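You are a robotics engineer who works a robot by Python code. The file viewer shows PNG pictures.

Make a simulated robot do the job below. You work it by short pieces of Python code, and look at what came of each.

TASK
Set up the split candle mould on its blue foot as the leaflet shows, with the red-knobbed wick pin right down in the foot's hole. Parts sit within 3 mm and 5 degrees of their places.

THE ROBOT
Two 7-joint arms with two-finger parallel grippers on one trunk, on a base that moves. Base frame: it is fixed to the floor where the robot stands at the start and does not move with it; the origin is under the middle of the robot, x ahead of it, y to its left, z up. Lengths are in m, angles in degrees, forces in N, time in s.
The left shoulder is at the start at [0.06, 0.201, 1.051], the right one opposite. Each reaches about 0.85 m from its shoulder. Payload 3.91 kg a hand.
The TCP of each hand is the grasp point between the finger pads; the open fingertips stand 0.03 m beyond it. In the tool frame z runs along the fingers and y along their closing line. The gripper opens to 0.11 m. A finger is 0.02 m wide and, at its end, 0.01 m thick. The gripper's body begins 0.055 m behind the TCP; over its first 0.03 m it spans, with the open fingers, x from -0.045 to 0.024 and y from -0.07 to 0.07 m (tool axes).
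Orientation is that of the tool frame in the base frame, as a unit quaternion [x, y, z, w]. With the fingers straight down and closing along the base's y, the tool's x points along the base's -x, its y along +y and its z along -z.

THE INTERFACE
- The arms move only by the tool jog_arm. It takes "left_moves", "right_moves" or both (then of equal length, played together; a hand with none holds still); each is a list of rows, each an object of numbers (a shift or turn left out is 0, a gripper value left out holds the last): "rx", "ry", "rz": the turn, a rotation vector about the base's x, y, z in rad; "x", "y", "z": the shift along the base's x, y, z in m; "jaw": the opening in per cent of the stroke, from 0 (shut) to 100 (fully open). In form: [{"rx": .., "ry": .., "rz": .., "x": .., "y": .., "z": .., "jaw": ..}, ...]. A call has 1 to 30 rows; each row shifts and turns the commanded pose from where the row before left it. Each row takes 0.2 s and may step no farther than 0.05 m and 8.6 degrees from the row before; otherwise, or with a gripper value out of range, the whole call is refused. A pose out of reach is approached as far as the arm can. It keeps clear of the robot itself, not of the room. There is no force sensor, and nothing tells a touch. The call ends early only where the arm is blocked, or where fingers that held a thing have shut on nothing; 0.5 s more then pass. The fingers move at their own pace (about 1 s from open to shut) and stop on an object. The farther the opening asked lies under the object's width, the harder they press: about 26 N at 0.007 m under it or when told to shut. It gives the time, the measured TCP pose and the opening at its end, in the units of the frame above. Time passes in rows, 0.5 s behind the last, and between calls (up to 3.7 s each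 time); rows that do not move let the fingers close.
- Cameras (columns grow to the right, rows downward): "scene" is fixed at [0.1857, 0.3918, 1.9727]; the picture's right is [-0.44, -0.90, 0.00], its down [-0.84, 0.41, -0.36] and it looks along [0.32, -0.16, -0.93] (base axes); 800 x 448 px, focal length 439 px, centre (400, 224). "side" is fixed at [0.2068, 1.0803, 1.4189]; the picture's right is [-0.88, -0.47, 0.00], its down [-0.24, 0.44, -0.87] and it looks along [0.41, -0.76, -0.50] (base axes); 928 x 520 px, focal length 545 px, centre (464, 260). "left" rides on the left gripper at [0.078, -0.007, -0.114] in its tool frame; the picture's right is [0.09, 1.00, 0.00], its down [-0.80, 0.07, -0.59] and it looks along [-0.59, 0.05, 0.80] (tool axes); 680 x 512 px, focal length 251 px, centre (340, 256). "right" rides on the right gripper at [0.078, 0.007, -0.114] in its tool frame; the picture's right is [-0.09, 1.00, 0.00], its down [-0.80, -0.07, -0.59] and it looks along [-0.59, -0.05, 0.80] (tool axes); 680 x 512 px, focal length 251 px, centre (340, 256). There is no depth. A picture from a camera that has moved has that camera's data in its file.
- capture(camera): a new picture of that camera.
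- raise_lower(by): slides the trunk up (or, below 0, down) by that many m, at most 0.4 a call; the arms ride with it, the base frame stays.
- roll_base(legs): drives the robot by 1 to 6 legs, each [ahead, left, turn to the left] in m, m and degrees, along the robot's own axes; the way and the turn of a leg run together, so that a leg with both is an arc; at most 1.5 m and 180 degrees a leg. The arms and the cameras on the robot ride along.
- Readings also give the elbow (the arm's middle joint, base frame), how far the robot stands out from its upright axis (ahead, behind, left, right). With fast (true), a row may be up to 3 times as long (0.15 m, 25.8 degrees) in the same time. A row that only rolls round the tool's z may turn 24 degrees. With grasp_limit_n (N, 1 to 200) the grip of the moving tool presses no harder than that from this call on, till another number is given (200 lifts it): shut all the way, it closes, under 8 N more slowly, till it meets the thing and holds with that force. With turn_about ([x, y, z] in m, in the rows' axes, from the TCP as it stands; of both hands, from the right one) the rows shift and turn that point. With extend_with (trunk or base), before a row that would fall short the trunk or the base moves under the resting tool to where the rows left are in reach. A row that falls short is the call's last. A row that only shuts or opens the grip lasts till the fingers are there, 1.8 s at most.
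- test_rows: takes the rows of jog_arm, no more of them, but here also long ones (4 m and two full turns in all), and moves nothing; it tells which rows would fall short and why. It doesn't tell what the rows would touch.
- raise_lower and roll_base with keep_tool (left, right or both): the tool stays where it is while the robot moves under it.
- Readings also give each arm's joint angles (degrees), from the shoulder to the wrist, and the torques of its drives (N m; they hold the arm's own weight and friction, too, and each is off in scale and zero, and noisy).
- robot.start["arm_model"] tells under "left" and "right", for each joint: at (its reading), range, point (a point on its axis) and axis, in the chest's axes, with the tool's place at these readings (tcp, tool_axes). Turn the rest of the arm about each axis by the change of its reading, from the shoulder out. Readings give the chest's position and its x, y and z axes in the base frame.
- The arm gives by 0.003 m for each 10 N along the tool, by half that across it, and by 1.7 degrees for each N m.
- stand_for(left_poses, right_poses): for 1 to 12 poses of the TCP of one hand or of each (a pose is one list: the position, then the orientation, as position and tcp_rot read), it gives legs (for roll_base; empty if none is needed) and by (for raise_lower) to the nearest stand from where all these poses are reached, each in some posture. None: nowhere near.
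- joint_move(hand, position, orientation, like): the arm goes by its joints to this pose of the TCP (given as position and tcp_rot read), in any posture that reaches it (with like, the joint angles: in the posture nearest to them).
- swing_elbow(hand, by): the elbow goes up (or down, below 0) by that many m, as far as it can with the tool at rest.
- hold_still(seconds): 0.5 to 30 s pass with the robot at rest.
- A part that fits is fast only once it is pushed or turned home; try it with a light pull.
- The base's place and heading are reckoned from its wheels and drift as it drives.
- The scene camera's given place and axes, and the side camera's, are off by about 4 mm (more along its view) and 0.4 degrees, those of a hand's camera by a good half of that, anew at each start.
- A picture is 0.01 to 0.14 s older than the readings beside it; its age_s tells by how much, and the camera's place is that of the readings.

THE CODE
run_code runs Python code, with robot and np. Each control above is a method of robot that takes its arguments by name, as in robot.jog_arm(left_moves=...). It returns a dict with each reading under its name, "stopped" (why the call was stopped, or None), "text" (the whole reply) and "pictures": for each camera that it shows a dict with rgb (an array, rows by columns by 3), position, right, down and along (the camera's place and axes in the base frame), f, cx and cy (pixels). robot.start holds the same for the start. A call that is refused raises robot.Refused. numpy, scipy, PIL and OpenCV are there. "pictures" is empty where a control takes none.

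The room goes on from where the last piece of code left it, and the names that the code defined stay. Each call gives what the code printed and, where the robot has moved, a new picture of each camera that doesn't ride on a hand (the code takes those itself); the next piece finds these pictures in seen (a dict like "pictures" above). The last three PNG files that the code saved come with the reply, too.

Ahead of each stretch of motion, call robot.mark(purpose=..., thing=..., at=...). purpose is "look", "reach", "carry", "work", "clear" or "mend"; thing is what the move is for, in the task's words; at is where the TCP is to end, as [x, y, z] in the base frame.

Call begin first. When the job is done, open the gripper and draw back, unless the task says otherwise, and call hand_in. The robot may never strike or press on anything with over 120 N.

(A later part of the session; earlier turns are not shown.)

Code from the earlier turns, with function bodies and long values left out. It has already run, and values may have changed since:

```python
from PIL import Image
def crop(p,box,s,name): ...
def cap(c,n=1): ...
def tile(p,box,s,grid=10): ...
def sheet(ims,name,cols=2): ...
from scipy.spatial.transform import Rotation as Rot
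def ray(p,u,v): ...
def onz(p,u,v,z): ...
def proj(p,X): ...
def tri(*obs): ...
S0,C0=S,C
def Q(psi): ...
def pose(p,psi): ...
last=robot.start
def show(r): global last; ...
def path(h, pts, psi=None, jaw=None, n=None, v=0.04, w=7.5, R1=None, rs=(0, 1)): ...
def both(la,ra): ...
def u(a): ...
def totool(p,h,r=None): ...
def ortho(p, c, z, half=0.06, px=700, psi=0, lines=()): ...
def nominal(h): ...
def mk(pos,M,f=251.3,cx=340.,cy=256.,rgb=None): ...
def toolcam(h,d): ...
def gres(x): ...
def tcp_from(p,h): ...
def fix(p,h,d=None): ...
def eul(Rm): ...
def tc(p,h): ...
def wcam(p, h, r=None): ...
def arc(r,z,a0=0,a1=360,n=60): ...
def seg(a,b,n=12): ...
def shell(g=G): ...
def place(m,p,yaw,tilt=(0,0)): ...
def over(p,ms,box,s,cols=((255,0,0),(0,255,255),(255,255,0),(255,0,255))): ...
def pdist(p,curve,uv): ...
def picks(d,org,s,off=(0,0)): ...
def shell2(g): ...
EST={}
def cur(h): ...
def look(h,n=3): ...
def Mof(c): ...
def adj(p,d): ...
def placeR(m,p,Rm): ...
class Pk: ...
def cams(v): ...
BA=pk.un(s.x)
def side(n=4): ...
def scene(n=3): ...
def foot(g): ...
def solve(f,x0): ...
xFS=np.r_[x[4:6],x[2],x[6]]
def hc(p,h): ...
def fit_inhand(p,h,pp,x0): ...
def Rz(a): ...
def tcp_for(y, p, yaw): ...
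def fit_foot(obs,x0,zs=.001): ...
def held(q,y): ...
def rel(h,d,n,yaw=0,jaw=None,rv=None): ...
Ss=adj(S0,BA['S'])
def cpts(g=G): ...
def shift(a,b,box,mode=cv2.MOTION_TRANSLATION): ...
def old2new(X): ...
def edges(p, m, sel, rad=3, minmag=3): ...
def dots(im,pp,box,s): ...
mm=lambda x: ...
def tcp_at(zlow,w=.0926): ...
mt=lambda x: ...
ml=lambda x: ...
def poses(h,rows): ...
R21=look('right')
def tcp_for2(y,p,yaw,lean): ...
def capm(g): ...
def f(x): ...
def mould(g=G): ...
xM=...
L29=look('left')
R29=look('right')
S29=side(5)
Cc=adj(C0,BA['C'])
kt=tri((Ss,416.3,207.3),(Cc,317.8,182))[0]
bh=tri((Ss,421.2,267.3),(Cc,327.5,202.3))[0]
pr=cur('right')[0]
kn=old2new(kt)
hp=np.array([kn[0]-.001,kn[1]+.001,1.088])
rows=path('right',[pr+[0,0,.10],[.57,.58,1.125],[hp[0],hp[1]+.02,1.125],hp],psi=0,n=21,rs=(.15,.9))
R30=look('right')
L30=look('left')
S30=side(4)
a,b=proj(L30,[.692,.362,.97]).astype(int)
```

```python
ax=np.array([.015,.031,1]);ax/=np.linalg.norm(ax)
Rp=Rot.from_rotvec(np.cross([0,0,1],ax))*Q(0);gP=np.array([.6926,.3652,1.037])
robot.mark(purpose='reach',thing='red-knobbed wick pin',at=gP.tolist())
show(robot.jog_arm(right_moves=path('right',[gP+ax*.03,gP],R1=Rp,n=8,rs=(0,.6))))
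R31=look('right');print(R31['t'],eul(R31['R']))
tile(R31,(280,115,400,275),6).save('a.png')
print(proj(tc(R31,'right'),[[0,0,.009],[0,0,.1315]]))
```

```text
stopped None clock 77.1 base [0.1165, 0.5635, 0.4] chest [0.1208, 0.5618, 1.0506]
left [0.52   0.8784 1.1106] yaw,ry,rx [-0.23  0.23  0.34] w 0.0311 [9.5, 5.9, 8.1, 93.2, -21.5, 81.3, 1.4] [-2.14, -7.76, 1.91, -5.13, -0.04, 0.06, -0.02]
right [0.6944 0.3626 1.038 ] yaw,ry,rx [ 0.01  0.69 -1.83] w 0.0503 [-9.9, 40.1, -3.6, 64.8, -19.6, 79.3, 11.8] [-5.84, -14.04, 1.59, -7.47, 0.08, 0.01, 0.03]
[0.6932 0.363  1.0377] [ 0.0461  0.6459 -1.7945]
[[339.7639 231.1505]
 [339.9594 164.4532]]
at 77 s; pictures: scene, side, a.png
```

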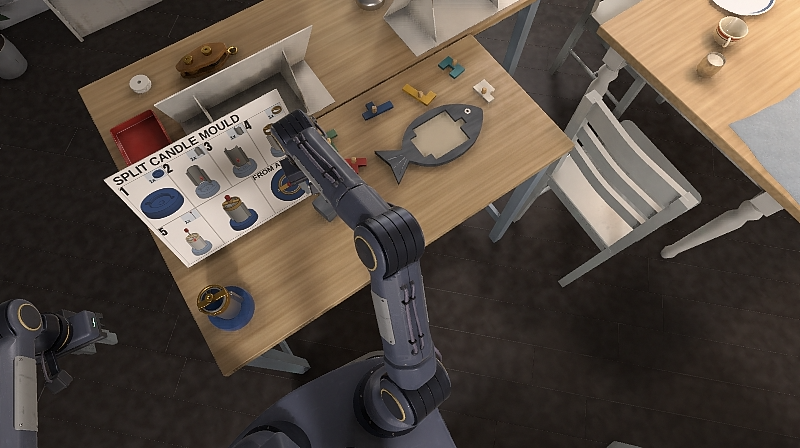

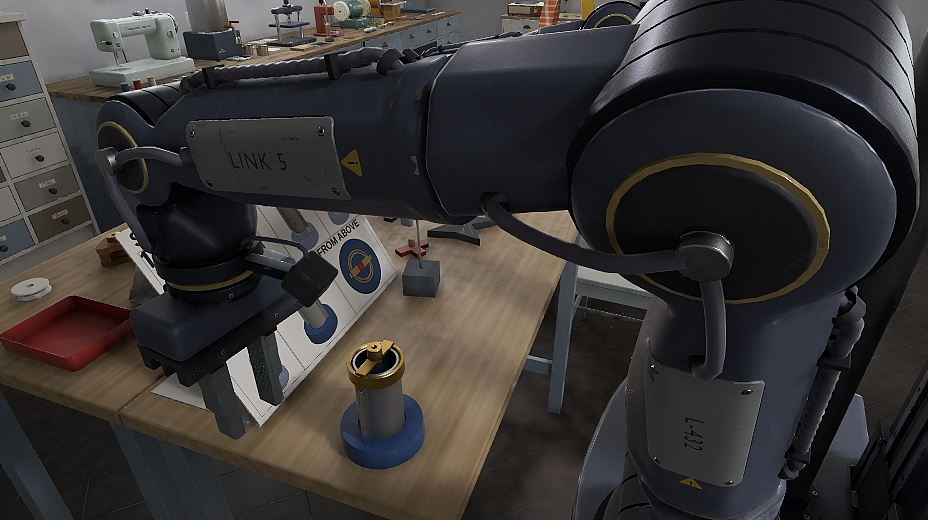

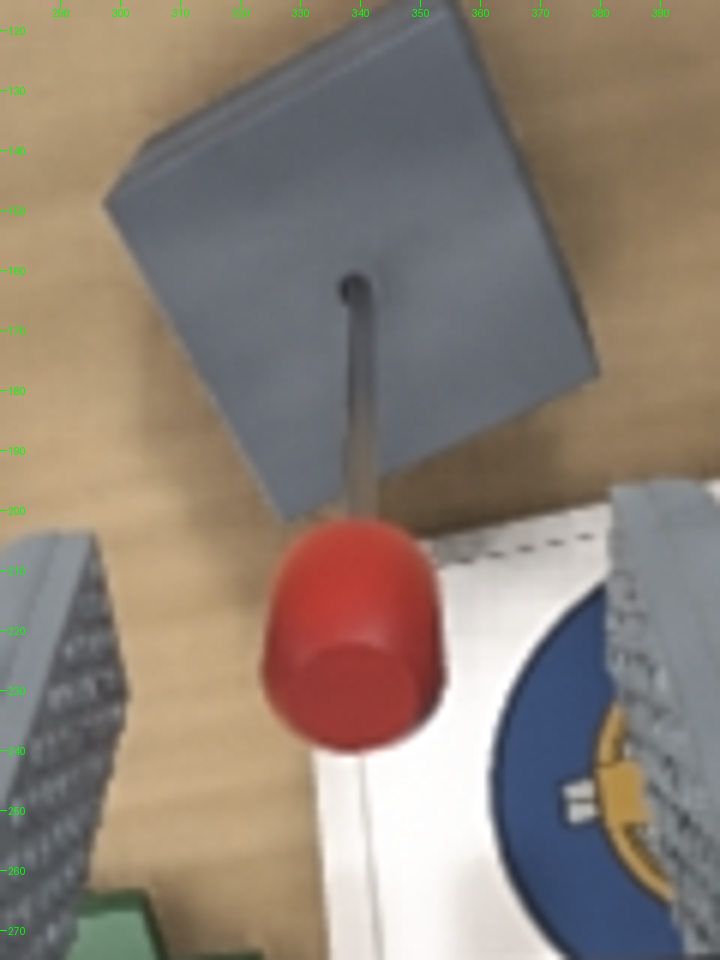

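```python
show(robot.jog_arm(right_moves=[dict(jaw=0)]))
assert .014<last['right_width']<.021
R32=look('right');pr=cur('right')[0]
robot.mark(purpose='carry',thing='red-knobbed wick pin',at=[.5437,.6872,1.042])
up=[dict(x=float(ax[0]*s),y=float(ax[1]*s),z=float(s)) for s in(.003,.006,.008,.009,.010,.011,.012)]
p1,R1e=poses('right',up)[-1]
EST['right']=(last['clock'],p1,R1e.as_matrix())
hP=np.array([.5437,.6872,1.199])
rest=path('right',[p1+[0,0,.09],[.62,.52,1.222],[hP[0],hP[1],1.225],hP],psi=0,n=20)
EST['right']=(last['clock'],R32['t'],R32['R'])
rest[1]={k:rest[0][k]+rest[1][k] for k in rest[1]};rows=up+rest[1:]
print(robot.test_rows(right_moves=rows)['text'])
show(robot.jog_arm(right_moves=rows))
R33=look('right',5);L33=look('left',5);S33=side(5);print(R33['t'],eul(R33['R']))
Image.fromarray(np.hstack([L33['rgb'],R33['rgb']])).save('a.png')
sheet([tile(R33,(305,105,375,245),7),tile(S33,(335,240,415,380),7),tile(L33,(60,140,180,260),5)],'b.png',cols=3)
```

```text
stopped None clock 78.3 base [0.1165, 0.5635, 0.4] chest [0.1208, 0.5619, 1.0506]
left [0.5199 0.8784 1.1105] yaw,ry,rx [-0.23  0.23  0.34] w 0.0311 [9.5, 5.9, 8.1, 93.2, -21.5, 81.3, 1.4] [-2.21, -7.74, 1.97, -5.06, -0.04, 0.06, -0.01]
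right [0.6941 0.3628 1.0381] yaw,ry,rx [ 0.13  0.8  -1.83] w 0.0164 [-9.9, 40.1, -3.6, 64.7, -19.6, 79.4, 11.8] [-5.78, -14.15, 1.7, -7.0, 0.0, 0.09, 0.08]
every row is in reach
stopped None clock 84.4 base [0.1165, 0.5635, 0.4] chest [0.1196, 0.5632, 1.0501]
left [0.5197 0.878  1.1113] yaw,ry,rx [-0.23  0.23  0.34] w 0.0311 [9.5, 5.9, 8.1, 93.1, -21.5, 81.3, 1.5] [-2.18, -7.8, 1.94, -5.02, -0.04, 0.06, 0.0]
right [0.5444 0.688  1.1992] yaw,ry,rx [-0.11  0.23 -0.11] w 0.0164 [-48.8, 47.4, 1.3, 43.8, -14.1, 104.0, 48.7] [-4.42, -14.16, 1.29, -7.12, 0.12, -0.03, 0.05]
[0.5434 0.6874 1.1991] [-0.1315  0.2105 -0.1224]
at 84 s; pictures: scene, side, a.png, b.png
```

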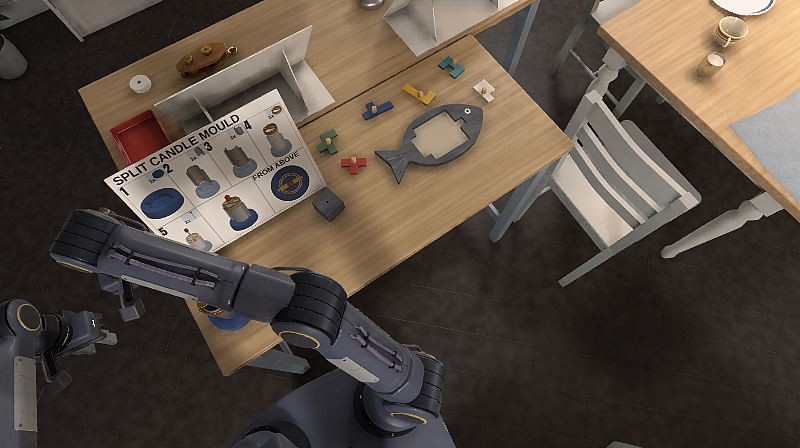

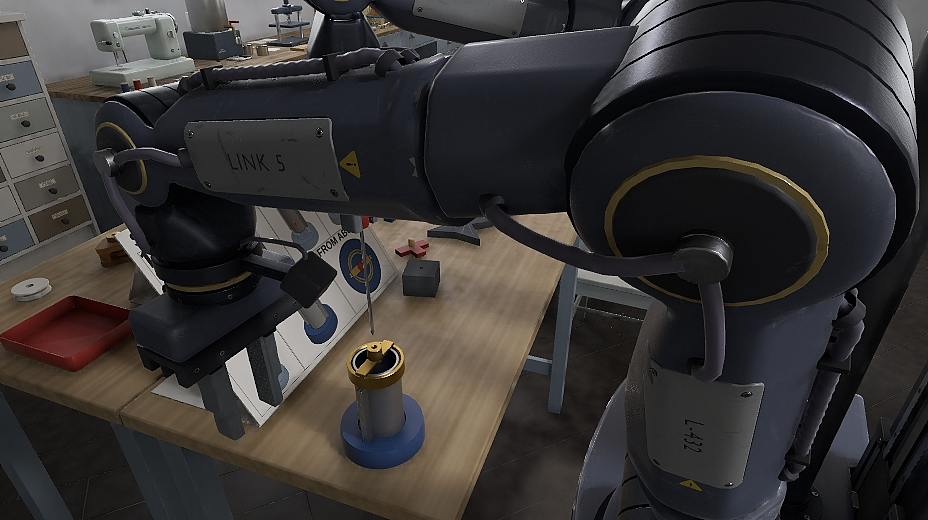

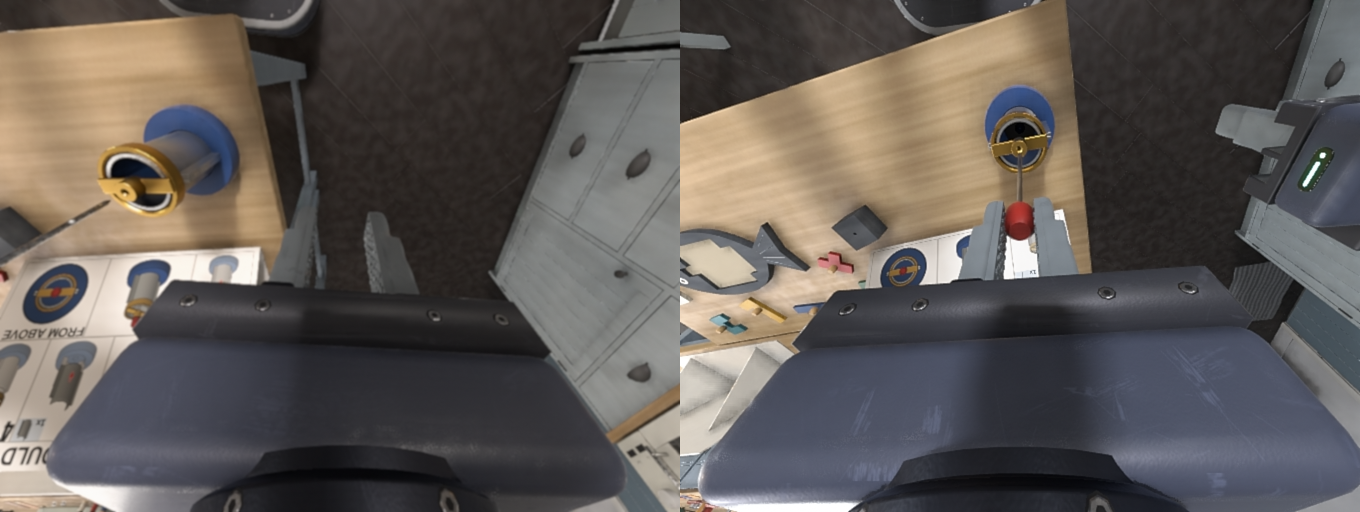

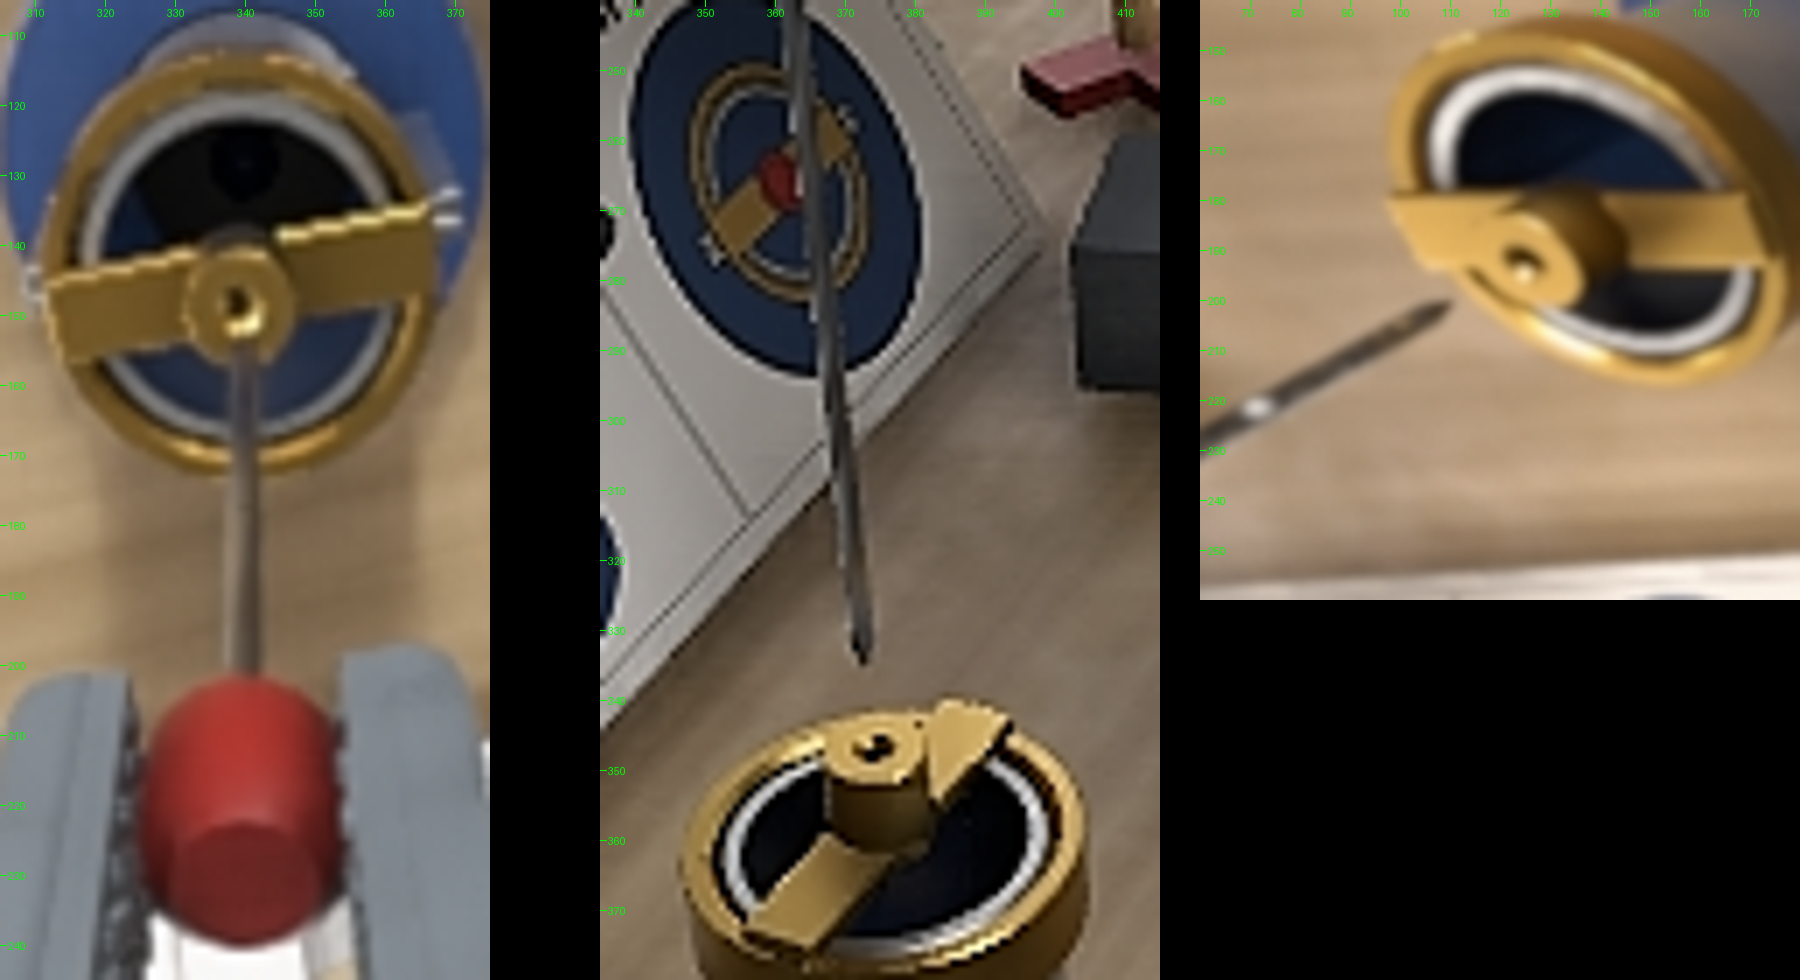

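```python
Sa=adj(S33,np.r_[xM[:3]-xFS[:3],0,0,0])
hob=[(R33,339.1,148.6),(Sa,374.1,346.7),(L33,124.5,192.7)]
hub,e_=tri(*hob);print(hub,e_)
offs=[np.array(o[1:])-proj(o[0],hub) for o in hob];cs=[R33,Sa,L33]
def rod(x): return x[:3]+np.linspace(0,.14,15)[:,None]*np.array([x[3],x[4],1])
def f(x):
    o=[]
    for i,uv in((1,(372.6,335)),(2,(110.5,200.2))): o+=list((proj(cs[i],x[:3])+offs[i]-uv)/.5)
    for i,uv in((0,(339.9,157)),(0,(339.8,180)),(0,(339.8,199)),(1,(363.3,245)),(1,(369,300)),(1,(371.7,326)),(2,(60,229.3)),(2,(71.6,221.8)),(2,(90,211.6))): o.append(pdist(cs[i],rod(x),np.array(uv)-offs[i])/.4)
    return np.array(o)
xp=solve(f,np.r_[hub+[0,0,.02],0,0]);print('tip-hub',xp[:3]-hub,'lean',np.degrees(xp[3:]),'tip-tcp',xp[:3]-R33['t'])
print('foot hole vs hub',onz(R33,*(np.array([339.7,128])-offs[0]),.874)-hub)
```

```text
[0.5437 0.6868 1.0099] [0.0017, 0.0013, 0.0005]
fit [ 0.5429  0.6879  1.028   0.0081 -0.0017] chi2 3.0 13
 sd [0.0004 0.0005 0.0006 0.0065 0.0051]
tip-hub [-0.0008  0.0011  0.0182] lean [ 0.4624 -0.0954] tip-tcp [-0.0005  0.0005 -0.171 ]
foot hole vs hub [ 0.0019  0.0003 -0.1359]
at 84 s; pictures: none, as the robot has not moved
```

```python
robot.mark(purpose='work',thing='red-knobbed wick pin, down through the cap into the foot\'s hole',at=[.5435,.6866,1.042])
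pr,Rr=cur('right');d=np.array([0.0001,-.0009,0])
show(robot.jog_arm(right_moves=path('right',[pr+d+[0,0,-.008],pr+d+[0,0,-.016],pr+d+[0,0,-.034]],R1=Rot.from_euler('y',-.25,degrees=True)*Rr,n=10,rs=(0,.4))))
R34=look('right');L34=look('left');S34=side(4);print(R34['t'],eul(R34['R']))
sheet([tile(R34,(305,105,375,245),5),tile(S34,(335,280,415,400),6),tile(L34,(70,140,190,260),5)],'b.png',cols=3)
```

```text
stopped None clock 86.9 base [0.1165, 0.5635, 0.4] chest [0.1196, 0.5633, 1.0496]
left [0.5197 0.8782 1.1112] yaw,ry,rx [-0.23  0.23  0.34] w 0.0311 [9.5, 5.9, 8.2, 93.1, -21.5, 81.4, 1.5] [-2.13, -7.72, 1.92, -5.08, -0.03, 0.04, 0.01]
right [0.5451 0.6866 1.1643] yaw,ry,rx [-0.11 -0.11 -0.34] w 0.0165 [-47.1, 45.9, 3.3, 52.6, -15.5, 96.9, 50.3] [-4.13, -14.27, 1.33, -7.27, -0.15, 0.05, 0.01]
[0.544  0.6867 1.1643] [-0.1673 -0.11   -0.2553]
at 87 s; pictures: scene, side, b.png
```

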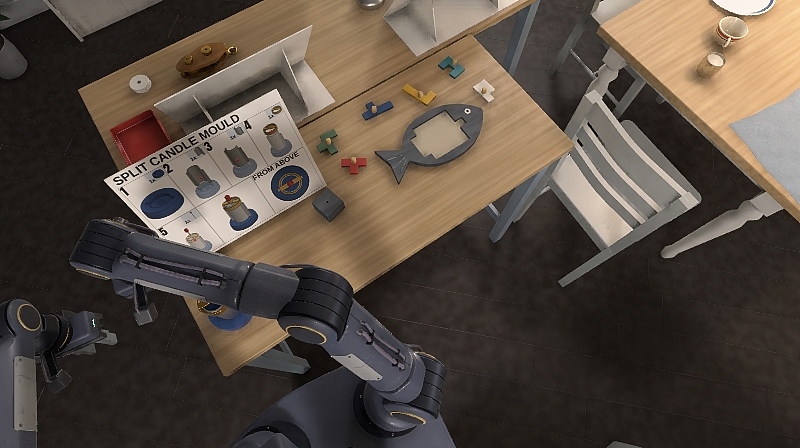

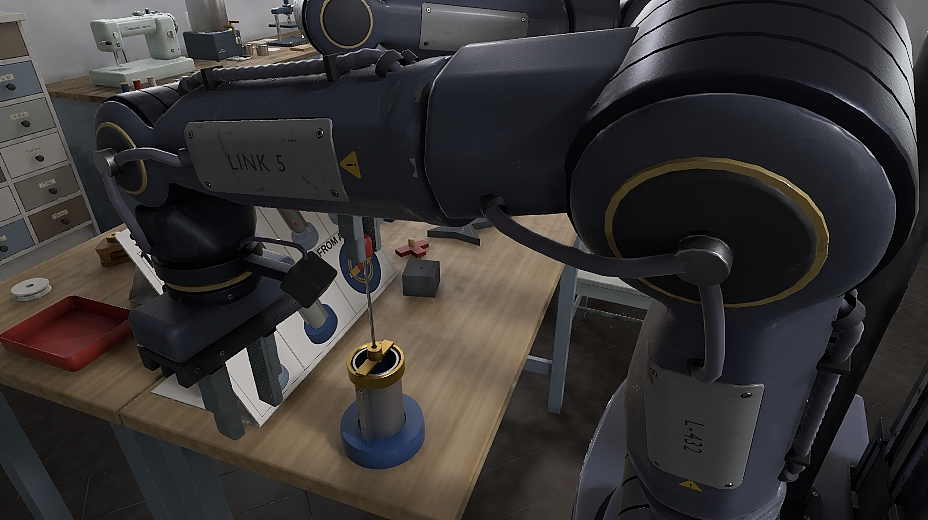

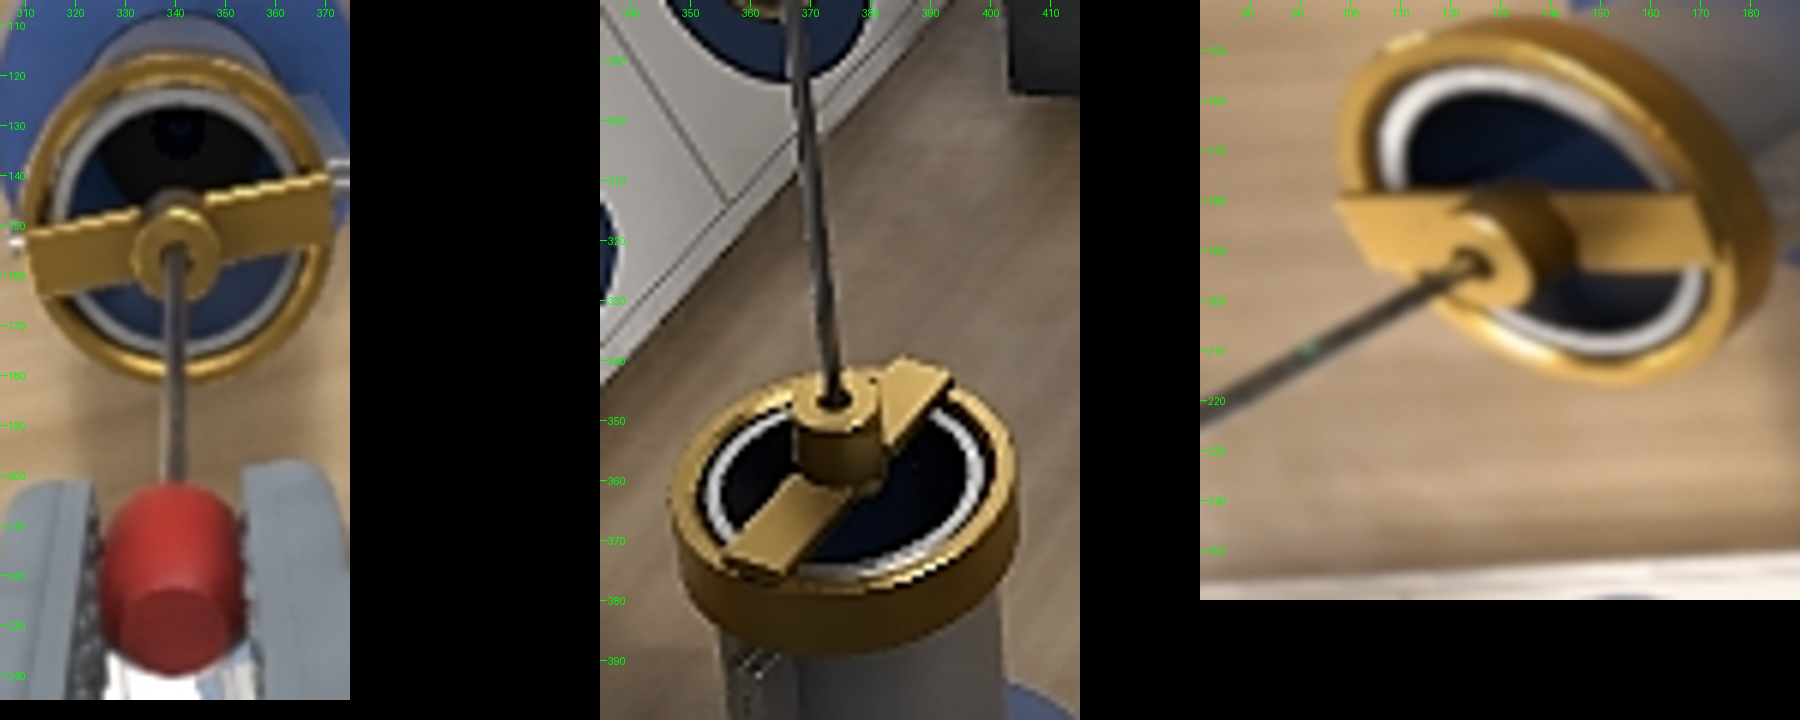

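```python
show(robot.jog_arm(right_moves=rel('right',[-.0003,.0001,-.108],27)))
R35=look('right');L35=look('left');S35=side(4);print(R35['t'],eul(R35['R']))
def bright(p,g=.55): return (255*(p['rgb']/255.)**g).astype(np.uint8)
sheet([tile(bright(R35),(285,115,395,255),5),tile(S35,(335,300,415,420),6),tile(L35,(70,140,190,260),4.5)],'b.png',cols=3)
print(shift(S33,S35,(345,365,405,395)),shift(R33,R35,(325,200,355,242)))
```

```text
stopped None clock 92.4 base [0.1165, 0.5635, 0.4] chest [0.1197, 0.5632, 1.0496]
left [0.5198 0.8781 1.1112] yaw,ry,rx [-0.23  0.23  0.34] w 0.0311 [9.5, 5.9, 8.1, 93.1, -21.5, 81.4, 1.5] [-2.14, -7.76, 1.92, -5.16, -0.03, 0.09, -0.01]
right [0.5446 0.6862 1.0566] yaw,ry,rx [-0.23 -0.23 -0.23] w 0.0165 [-44.5, 46.8, 2.4, 70.5, -16.1, 77.9, 52.4] [-4.99, -14.26, 1.54, -7.08, 0.0, -0.06, 0.11]
[0.5438 0.6863 1.0566] [-0.2228 -0.2786 -0.1929]
(array([-0.1063, -0.0668], dtype=float32), 0.992) (array([0.3042, 0.7799], dtype=float32), 0.683)
at 92 s; pictures: scene, side, b.png
```

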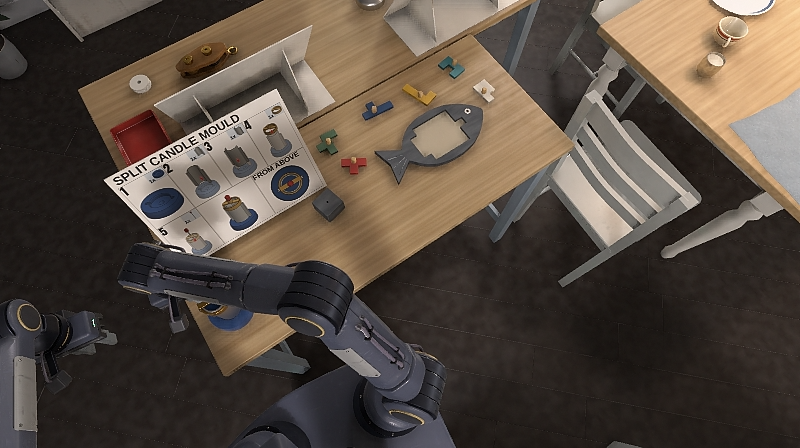

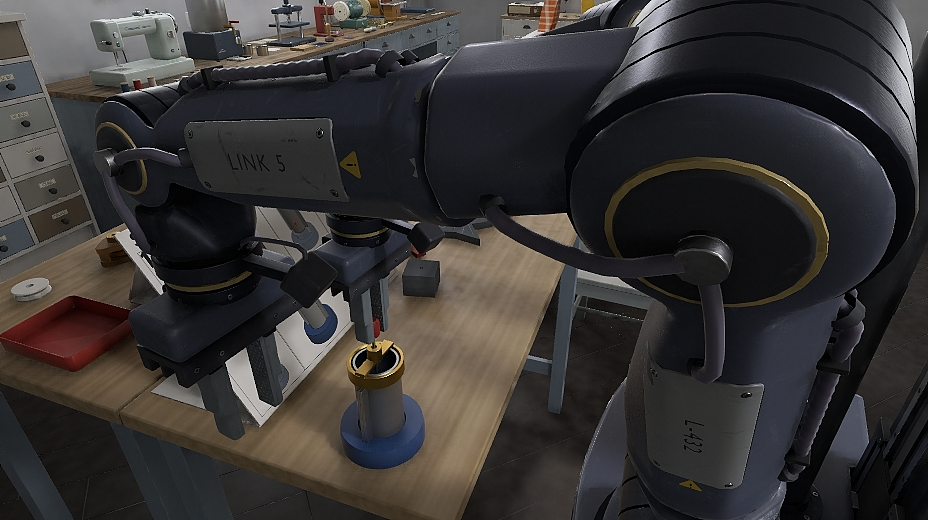

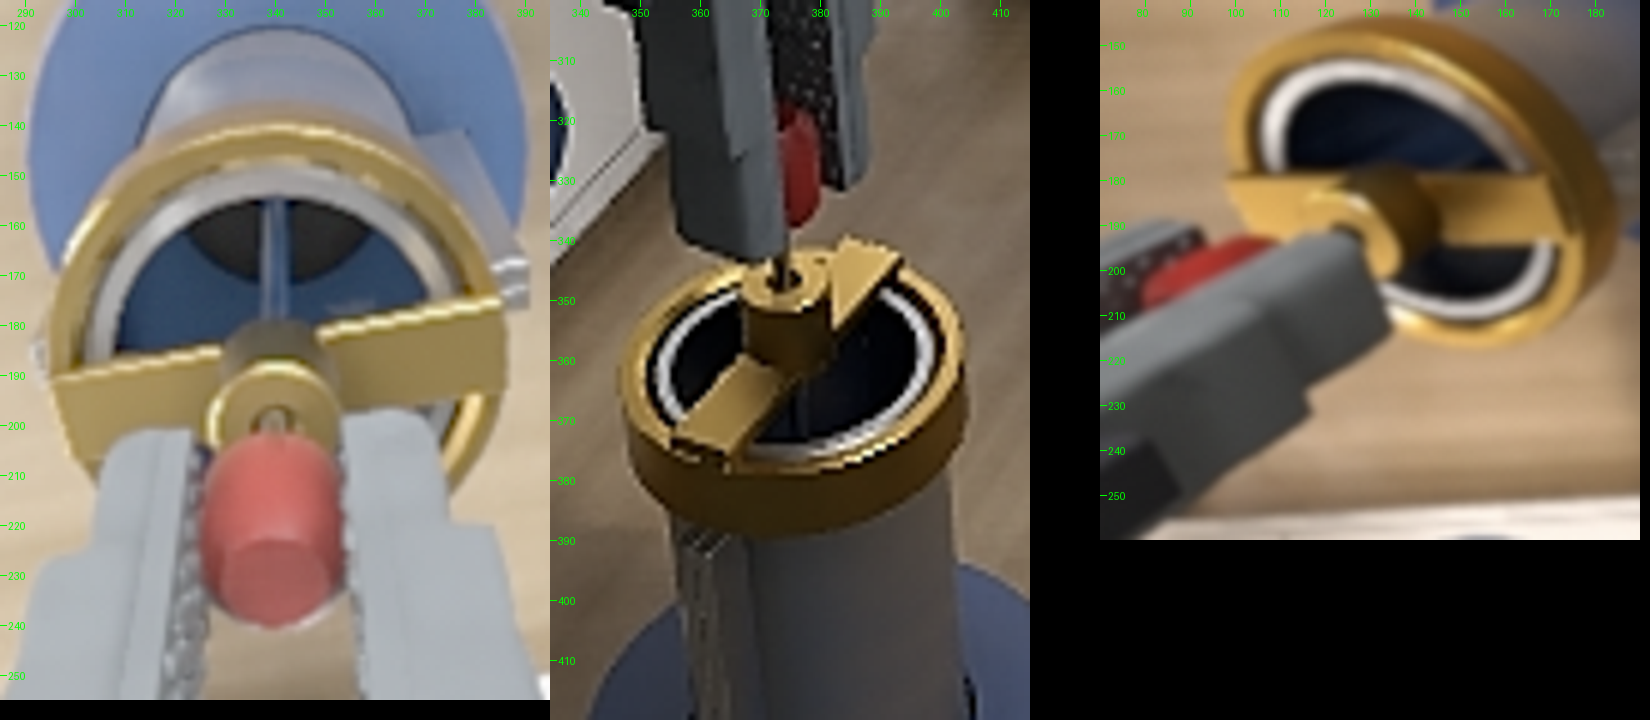

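```python
show(robot.jog_arm(right_moves=[dict(z=-s) for s in(.002,.003,.003,.003,.003,.002,.002,.001)]))
R36=look('right');L36=look('left');S36=side(4);print(R36['t'],eul(R36['R']))
sheet([tile(bright(R36),(285,115,395,255),5),tile(S36,(345,310,405,400),8),tile(L36,(70,140,190,260),4.5)],'b.png',cols=3)
```

```text
stopped None clock 94.2 base [0.1165, 0.5635, 0.4] chest [0.1196, 0.5633, 1.0497]
left [0.5197 0.8781 1.1113] yaw,ry,rx [-0.23  0.23  0.34] w 0.0311 [9.5, 5.9, 8.1, 93.1, -21.5, 81.4, 1.5] [-2.24, -7.75, 1.96, -5.01, -0.05, 0.05, -0.01]
right [0.5456 0.6864 1.04  ] yaw,ry,rx [-0.23 -0.11 -0.11] w 0.0165 [-44.1, 47.5, 2.2, 72.5, -16.3, 75.0, 52.5] [-4.13, -13.92, 1.48, -6.78, -0.07, -0.02, 0.02]
[0.545  0.6861 1.0397] [-0.1728 -0.2014 -0.0585]
at 94 s; pictures: scene, side, b.png
```

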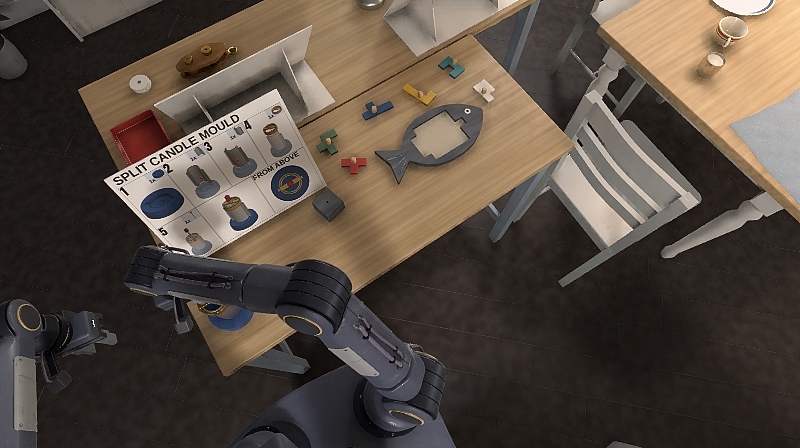

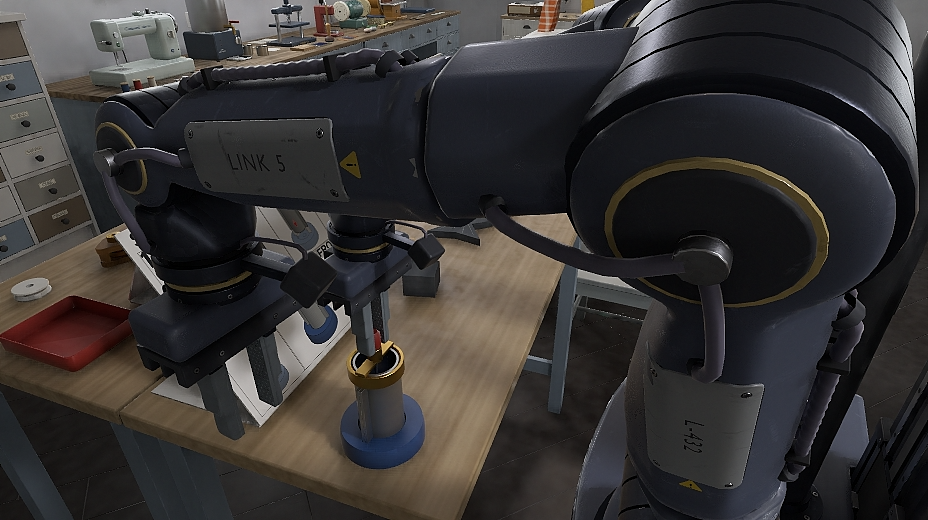

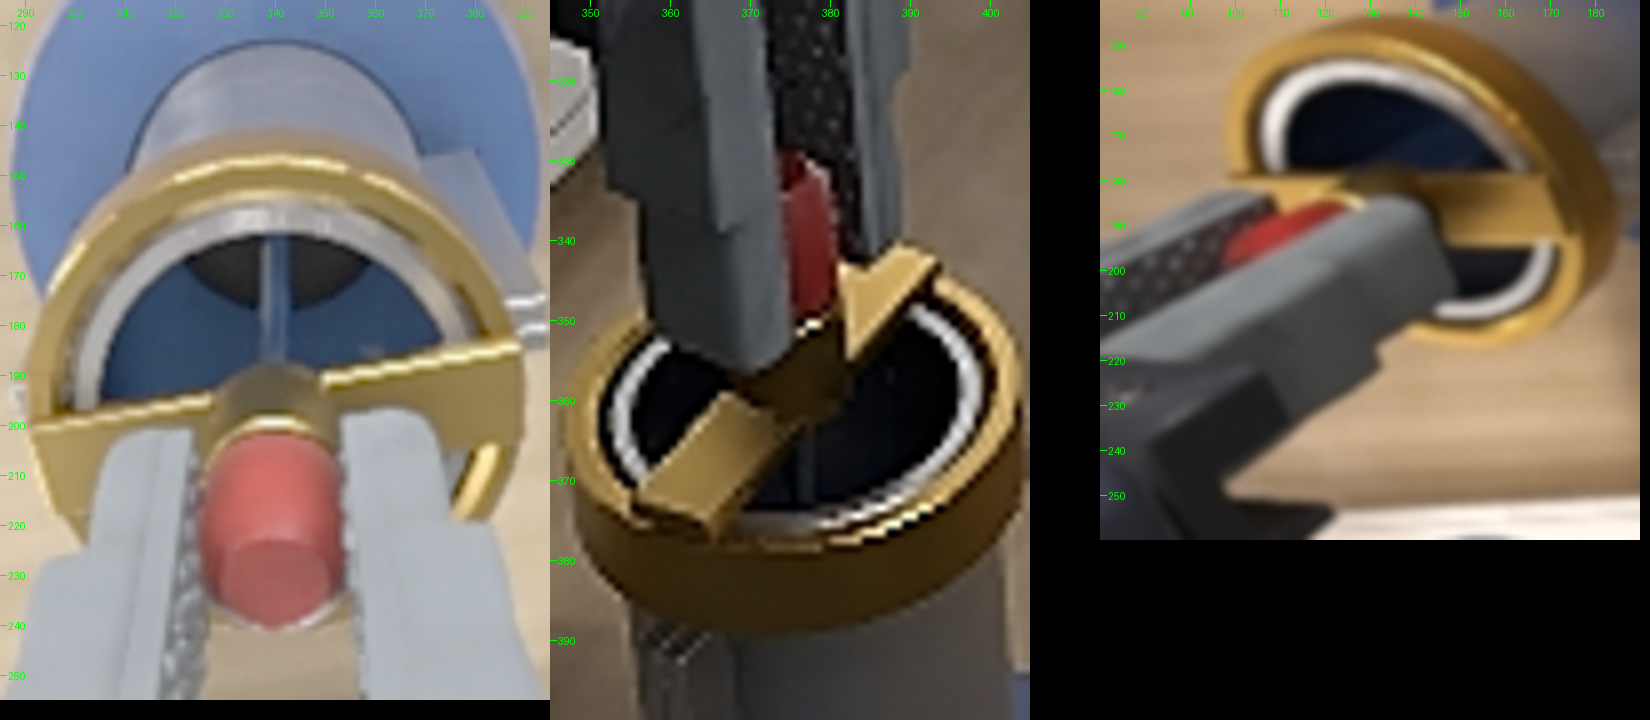

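```python
show(robot.jog_arm(right_moves=[dict(z=-.001)]*3))
R37=look('right');L37=look('left');S37=side(4);print(R37['t'],eul(R37['R']))
sheet([tile(bright(R37),(285,115,395,255),5),tile(S37,(345,310,405,400),8),tile(L37,(70,140,190,260),4.5)],'b.png',cols=3)
print(shift(R36,R37,(300,135,380,195)),shift(S36,S37,(352,320,374,358)))
```

```text
stopped None clock 94.8 base [0.1165, 0.5635, 0.4] chest [0.1194, 0.5632, 1.0498]
left [0.5196 0.8781 1.1112] yaw,ry,rx [-0.23  0.23  0.34] w 0.0311 [9.5, 6.0, 8.1, 93.1, -21.5, 81.3, 1.4] [-2.13, -7.39, 1.87, -5.12, -0.04, 0.0, 0.01]
right [0.5452 0.6865 1.04  ] yaw,ry,rx [-0.11 -0.34  0.11] w 0.0165 [-44.1, 47.5, 2.2, 72.7, -16.3, 74.8, 52.7] [-3.95, -9.39, 1.39, -4.19, 0.31, 0.1, 0.03]
[0.5445 0.6869 1.0394] [-0.1285 -0.3698  0.0613]
(array([-0.1454,  0.471 ], dtype=float32), 0.97) (array([ 0.2148, -0.0537], dtype=float32), 0.988)
at 95 s; pictures: scene, side, b.png
```

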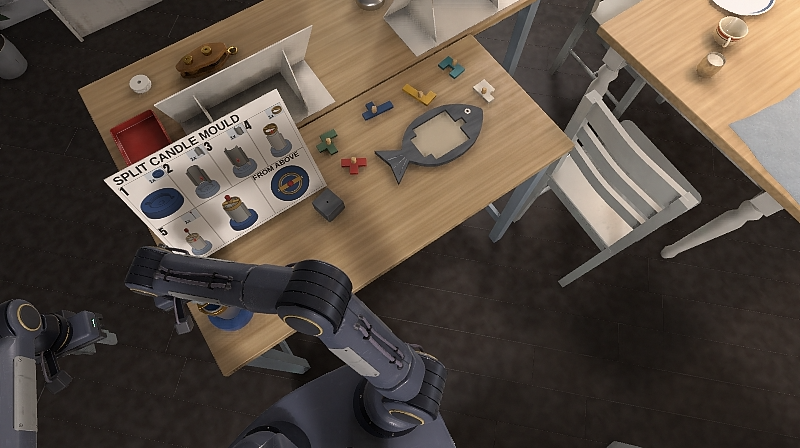

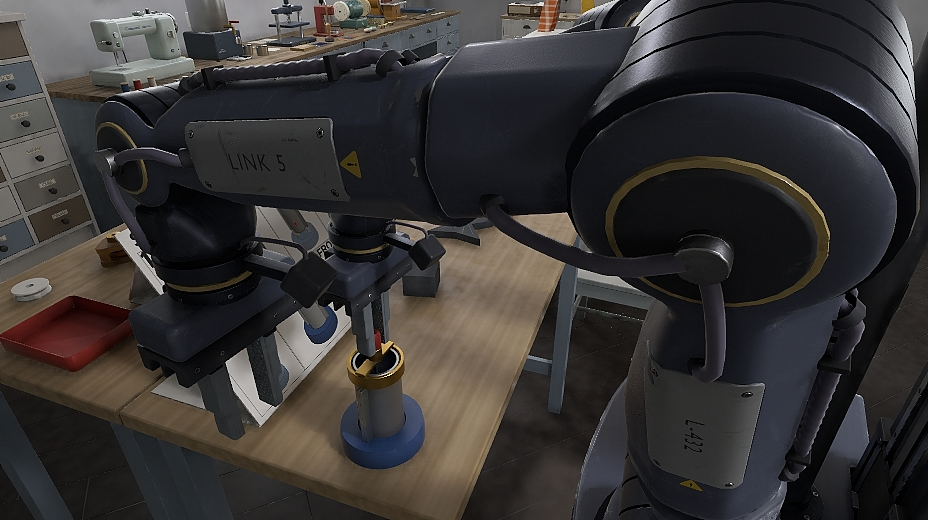

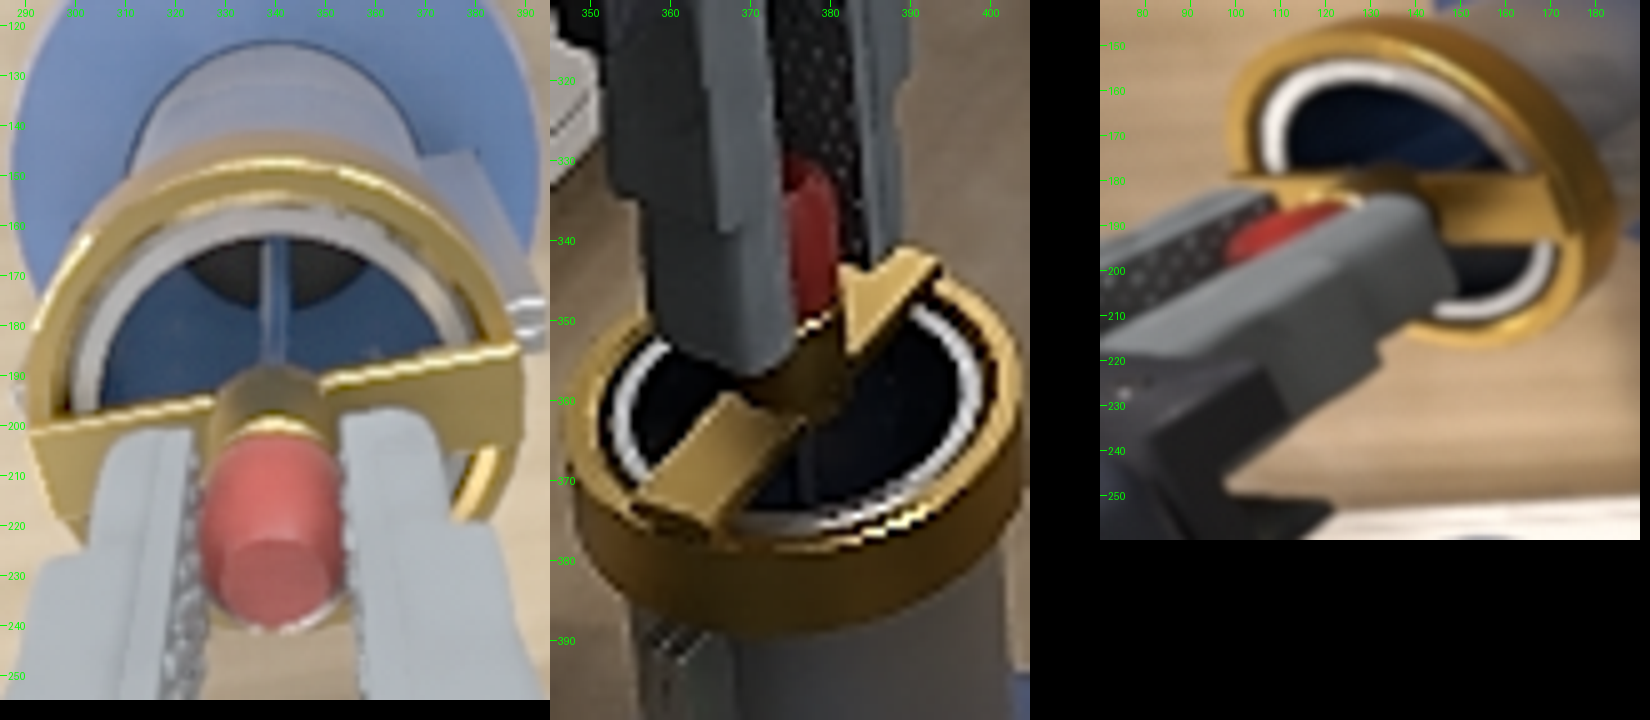

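```python
robot.mark(purpose='clear',thing='red-knobbed wick pin',at=[.545,.66,1.16])
pr=cur('right')[0]
rows=[dict(z=.003,jaw=55),dict(jaw=55),dict(jaw=55),dict(jaw=55)]+path('right',[pr+[0,0,.09],[.545,.66,1.16]],n=11)
show(robot.jog_arm(right_moves=rows))
R38=look('right',5);L38=look('left',5);S38=side(5);C38=scene(4)
sheet([tile(bright(R38,.6),(315,85,410,195),6),tile(S38,(335,315,430,475),5),tile(L38,(80,95,245,230),3.4)],'b.png',cols=3)
```

```text
stopped None clock 98.1 base [0.1165, 0.5635, 0.4] chest [0.1196, 0.5632, 1.0496]
left [0.5197 0.8781 1.1112] yaw,ry,rx [-0.23  0.23  0.34] w 0.0311 [9.5, 5.9, 8.1, 93.1, -21.5, 81.4, 1.4] [-2.13, -7.76, 1.86, -4.99, -0.04, 0.06, -0.01]
right [0.5457 0.6603 1.1584] yaw,ry,rx [-0.23 -0.23 -0.12] w 0.0609 [-45.5, 41.7, 2.4, 59.3, -15.4, 93.8, 48.9] [-4.9, -12.24, 1.55, -7.65, 0.04, 0.08, 0.13]
at 98 s; pictures: scene, side, b.png
```

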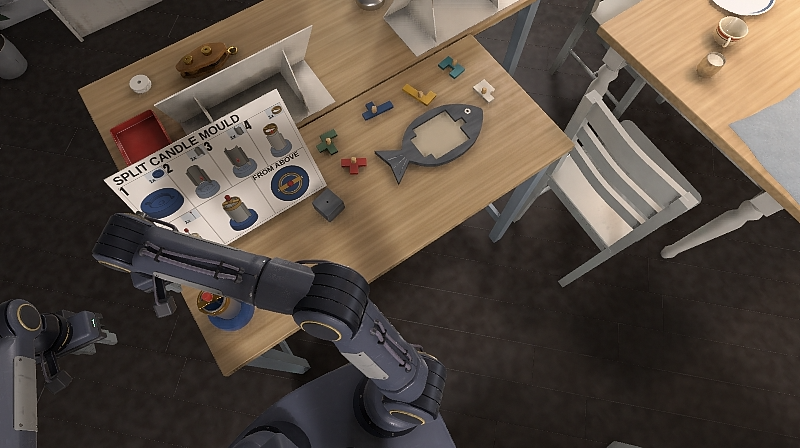

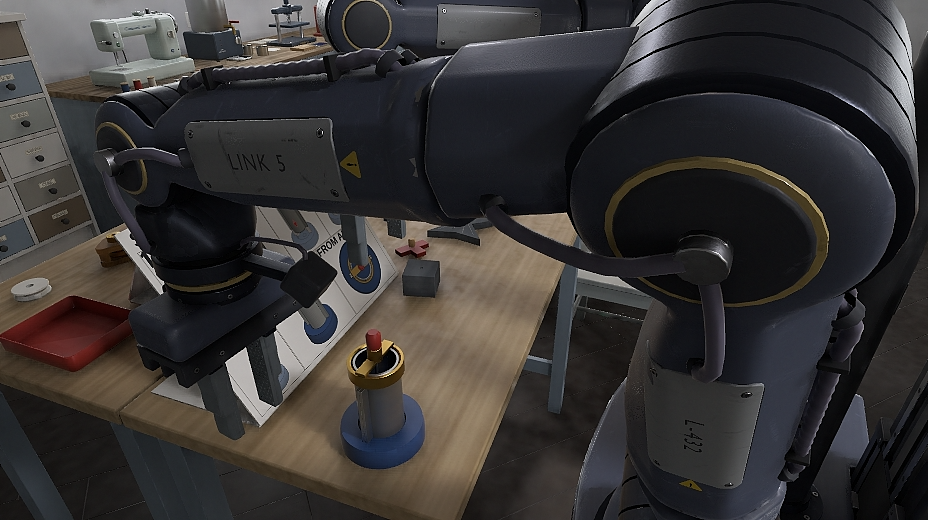

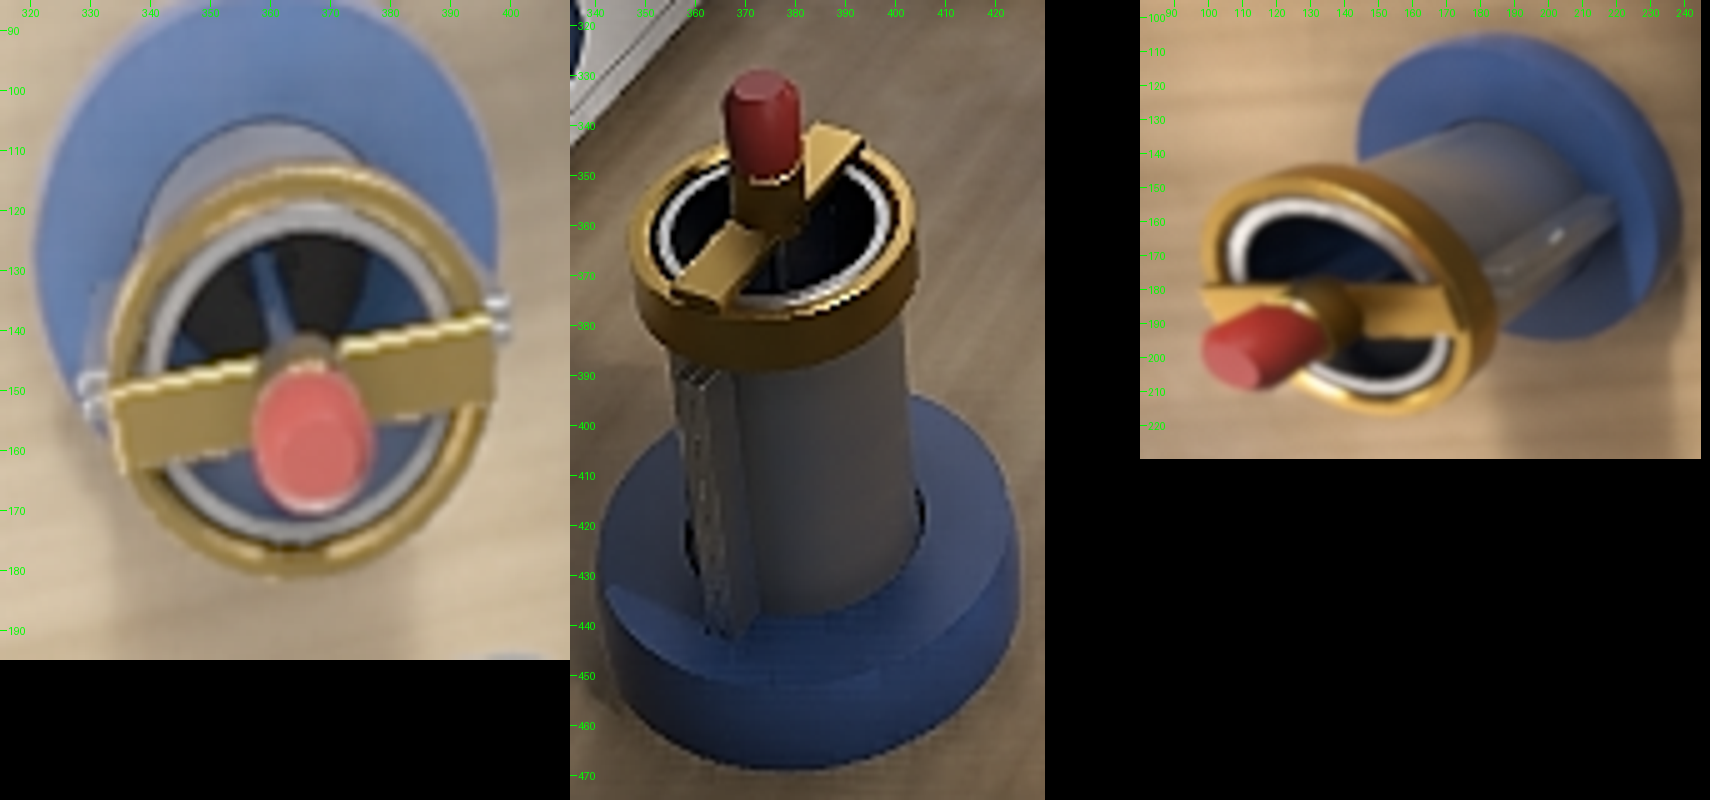

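```python
for n,b in dict(fish=(372,98,488,188),block=(311,194,348,226),red=(338,150,372,178),green=(314,127,342,157),leaflet=(200,90,325,180)).items(): print(n,shift(C0,C38,b))
print('foot',shift(S0,S38,(338,445,430,475)))
print('knob top',tri((R38,367.3,161.8),(adj(S38,np.r_[xM[:3]-xFS[:3],0,0,0]),372.8,332),(L38,107,202.7)),'mould axis',xM)
a=onz(R38,333.5,150,.9925);b=onz(R38,396,137.2,.9925);print('bar yaw',np.degrees(np.arctan2(*(b-a)[1::-1])))
```

```text
fish (array([ 0.1772, -0.1538], dtype=float32), 0.947)
block (array([0.9193, 0.7583], dtype=float32), 0.778)
red (array([-0.445 , -0.0193], dtype=float32), 0.862)
green (array([-0.2116,  0.0746], dtype=float32), 0.953)
leaflet (array([ 0.0359, -0.0952], dtype=float32), 0.875)
foot (array([-0.2994, -0.0799], dtype=float32), 0.918)
knob top (array([0.545 , 0.6857, 1.03  ]), [0.0008, 0.0009, 0.0005]) mould axis [ 0.5439  0.6868  0.8601 94.3789]
bar yaw 95.56284016840581
at 98 s; pictures: none, as the robot has not moved
```

Request:
hand_in()

```text
Handed in.
```

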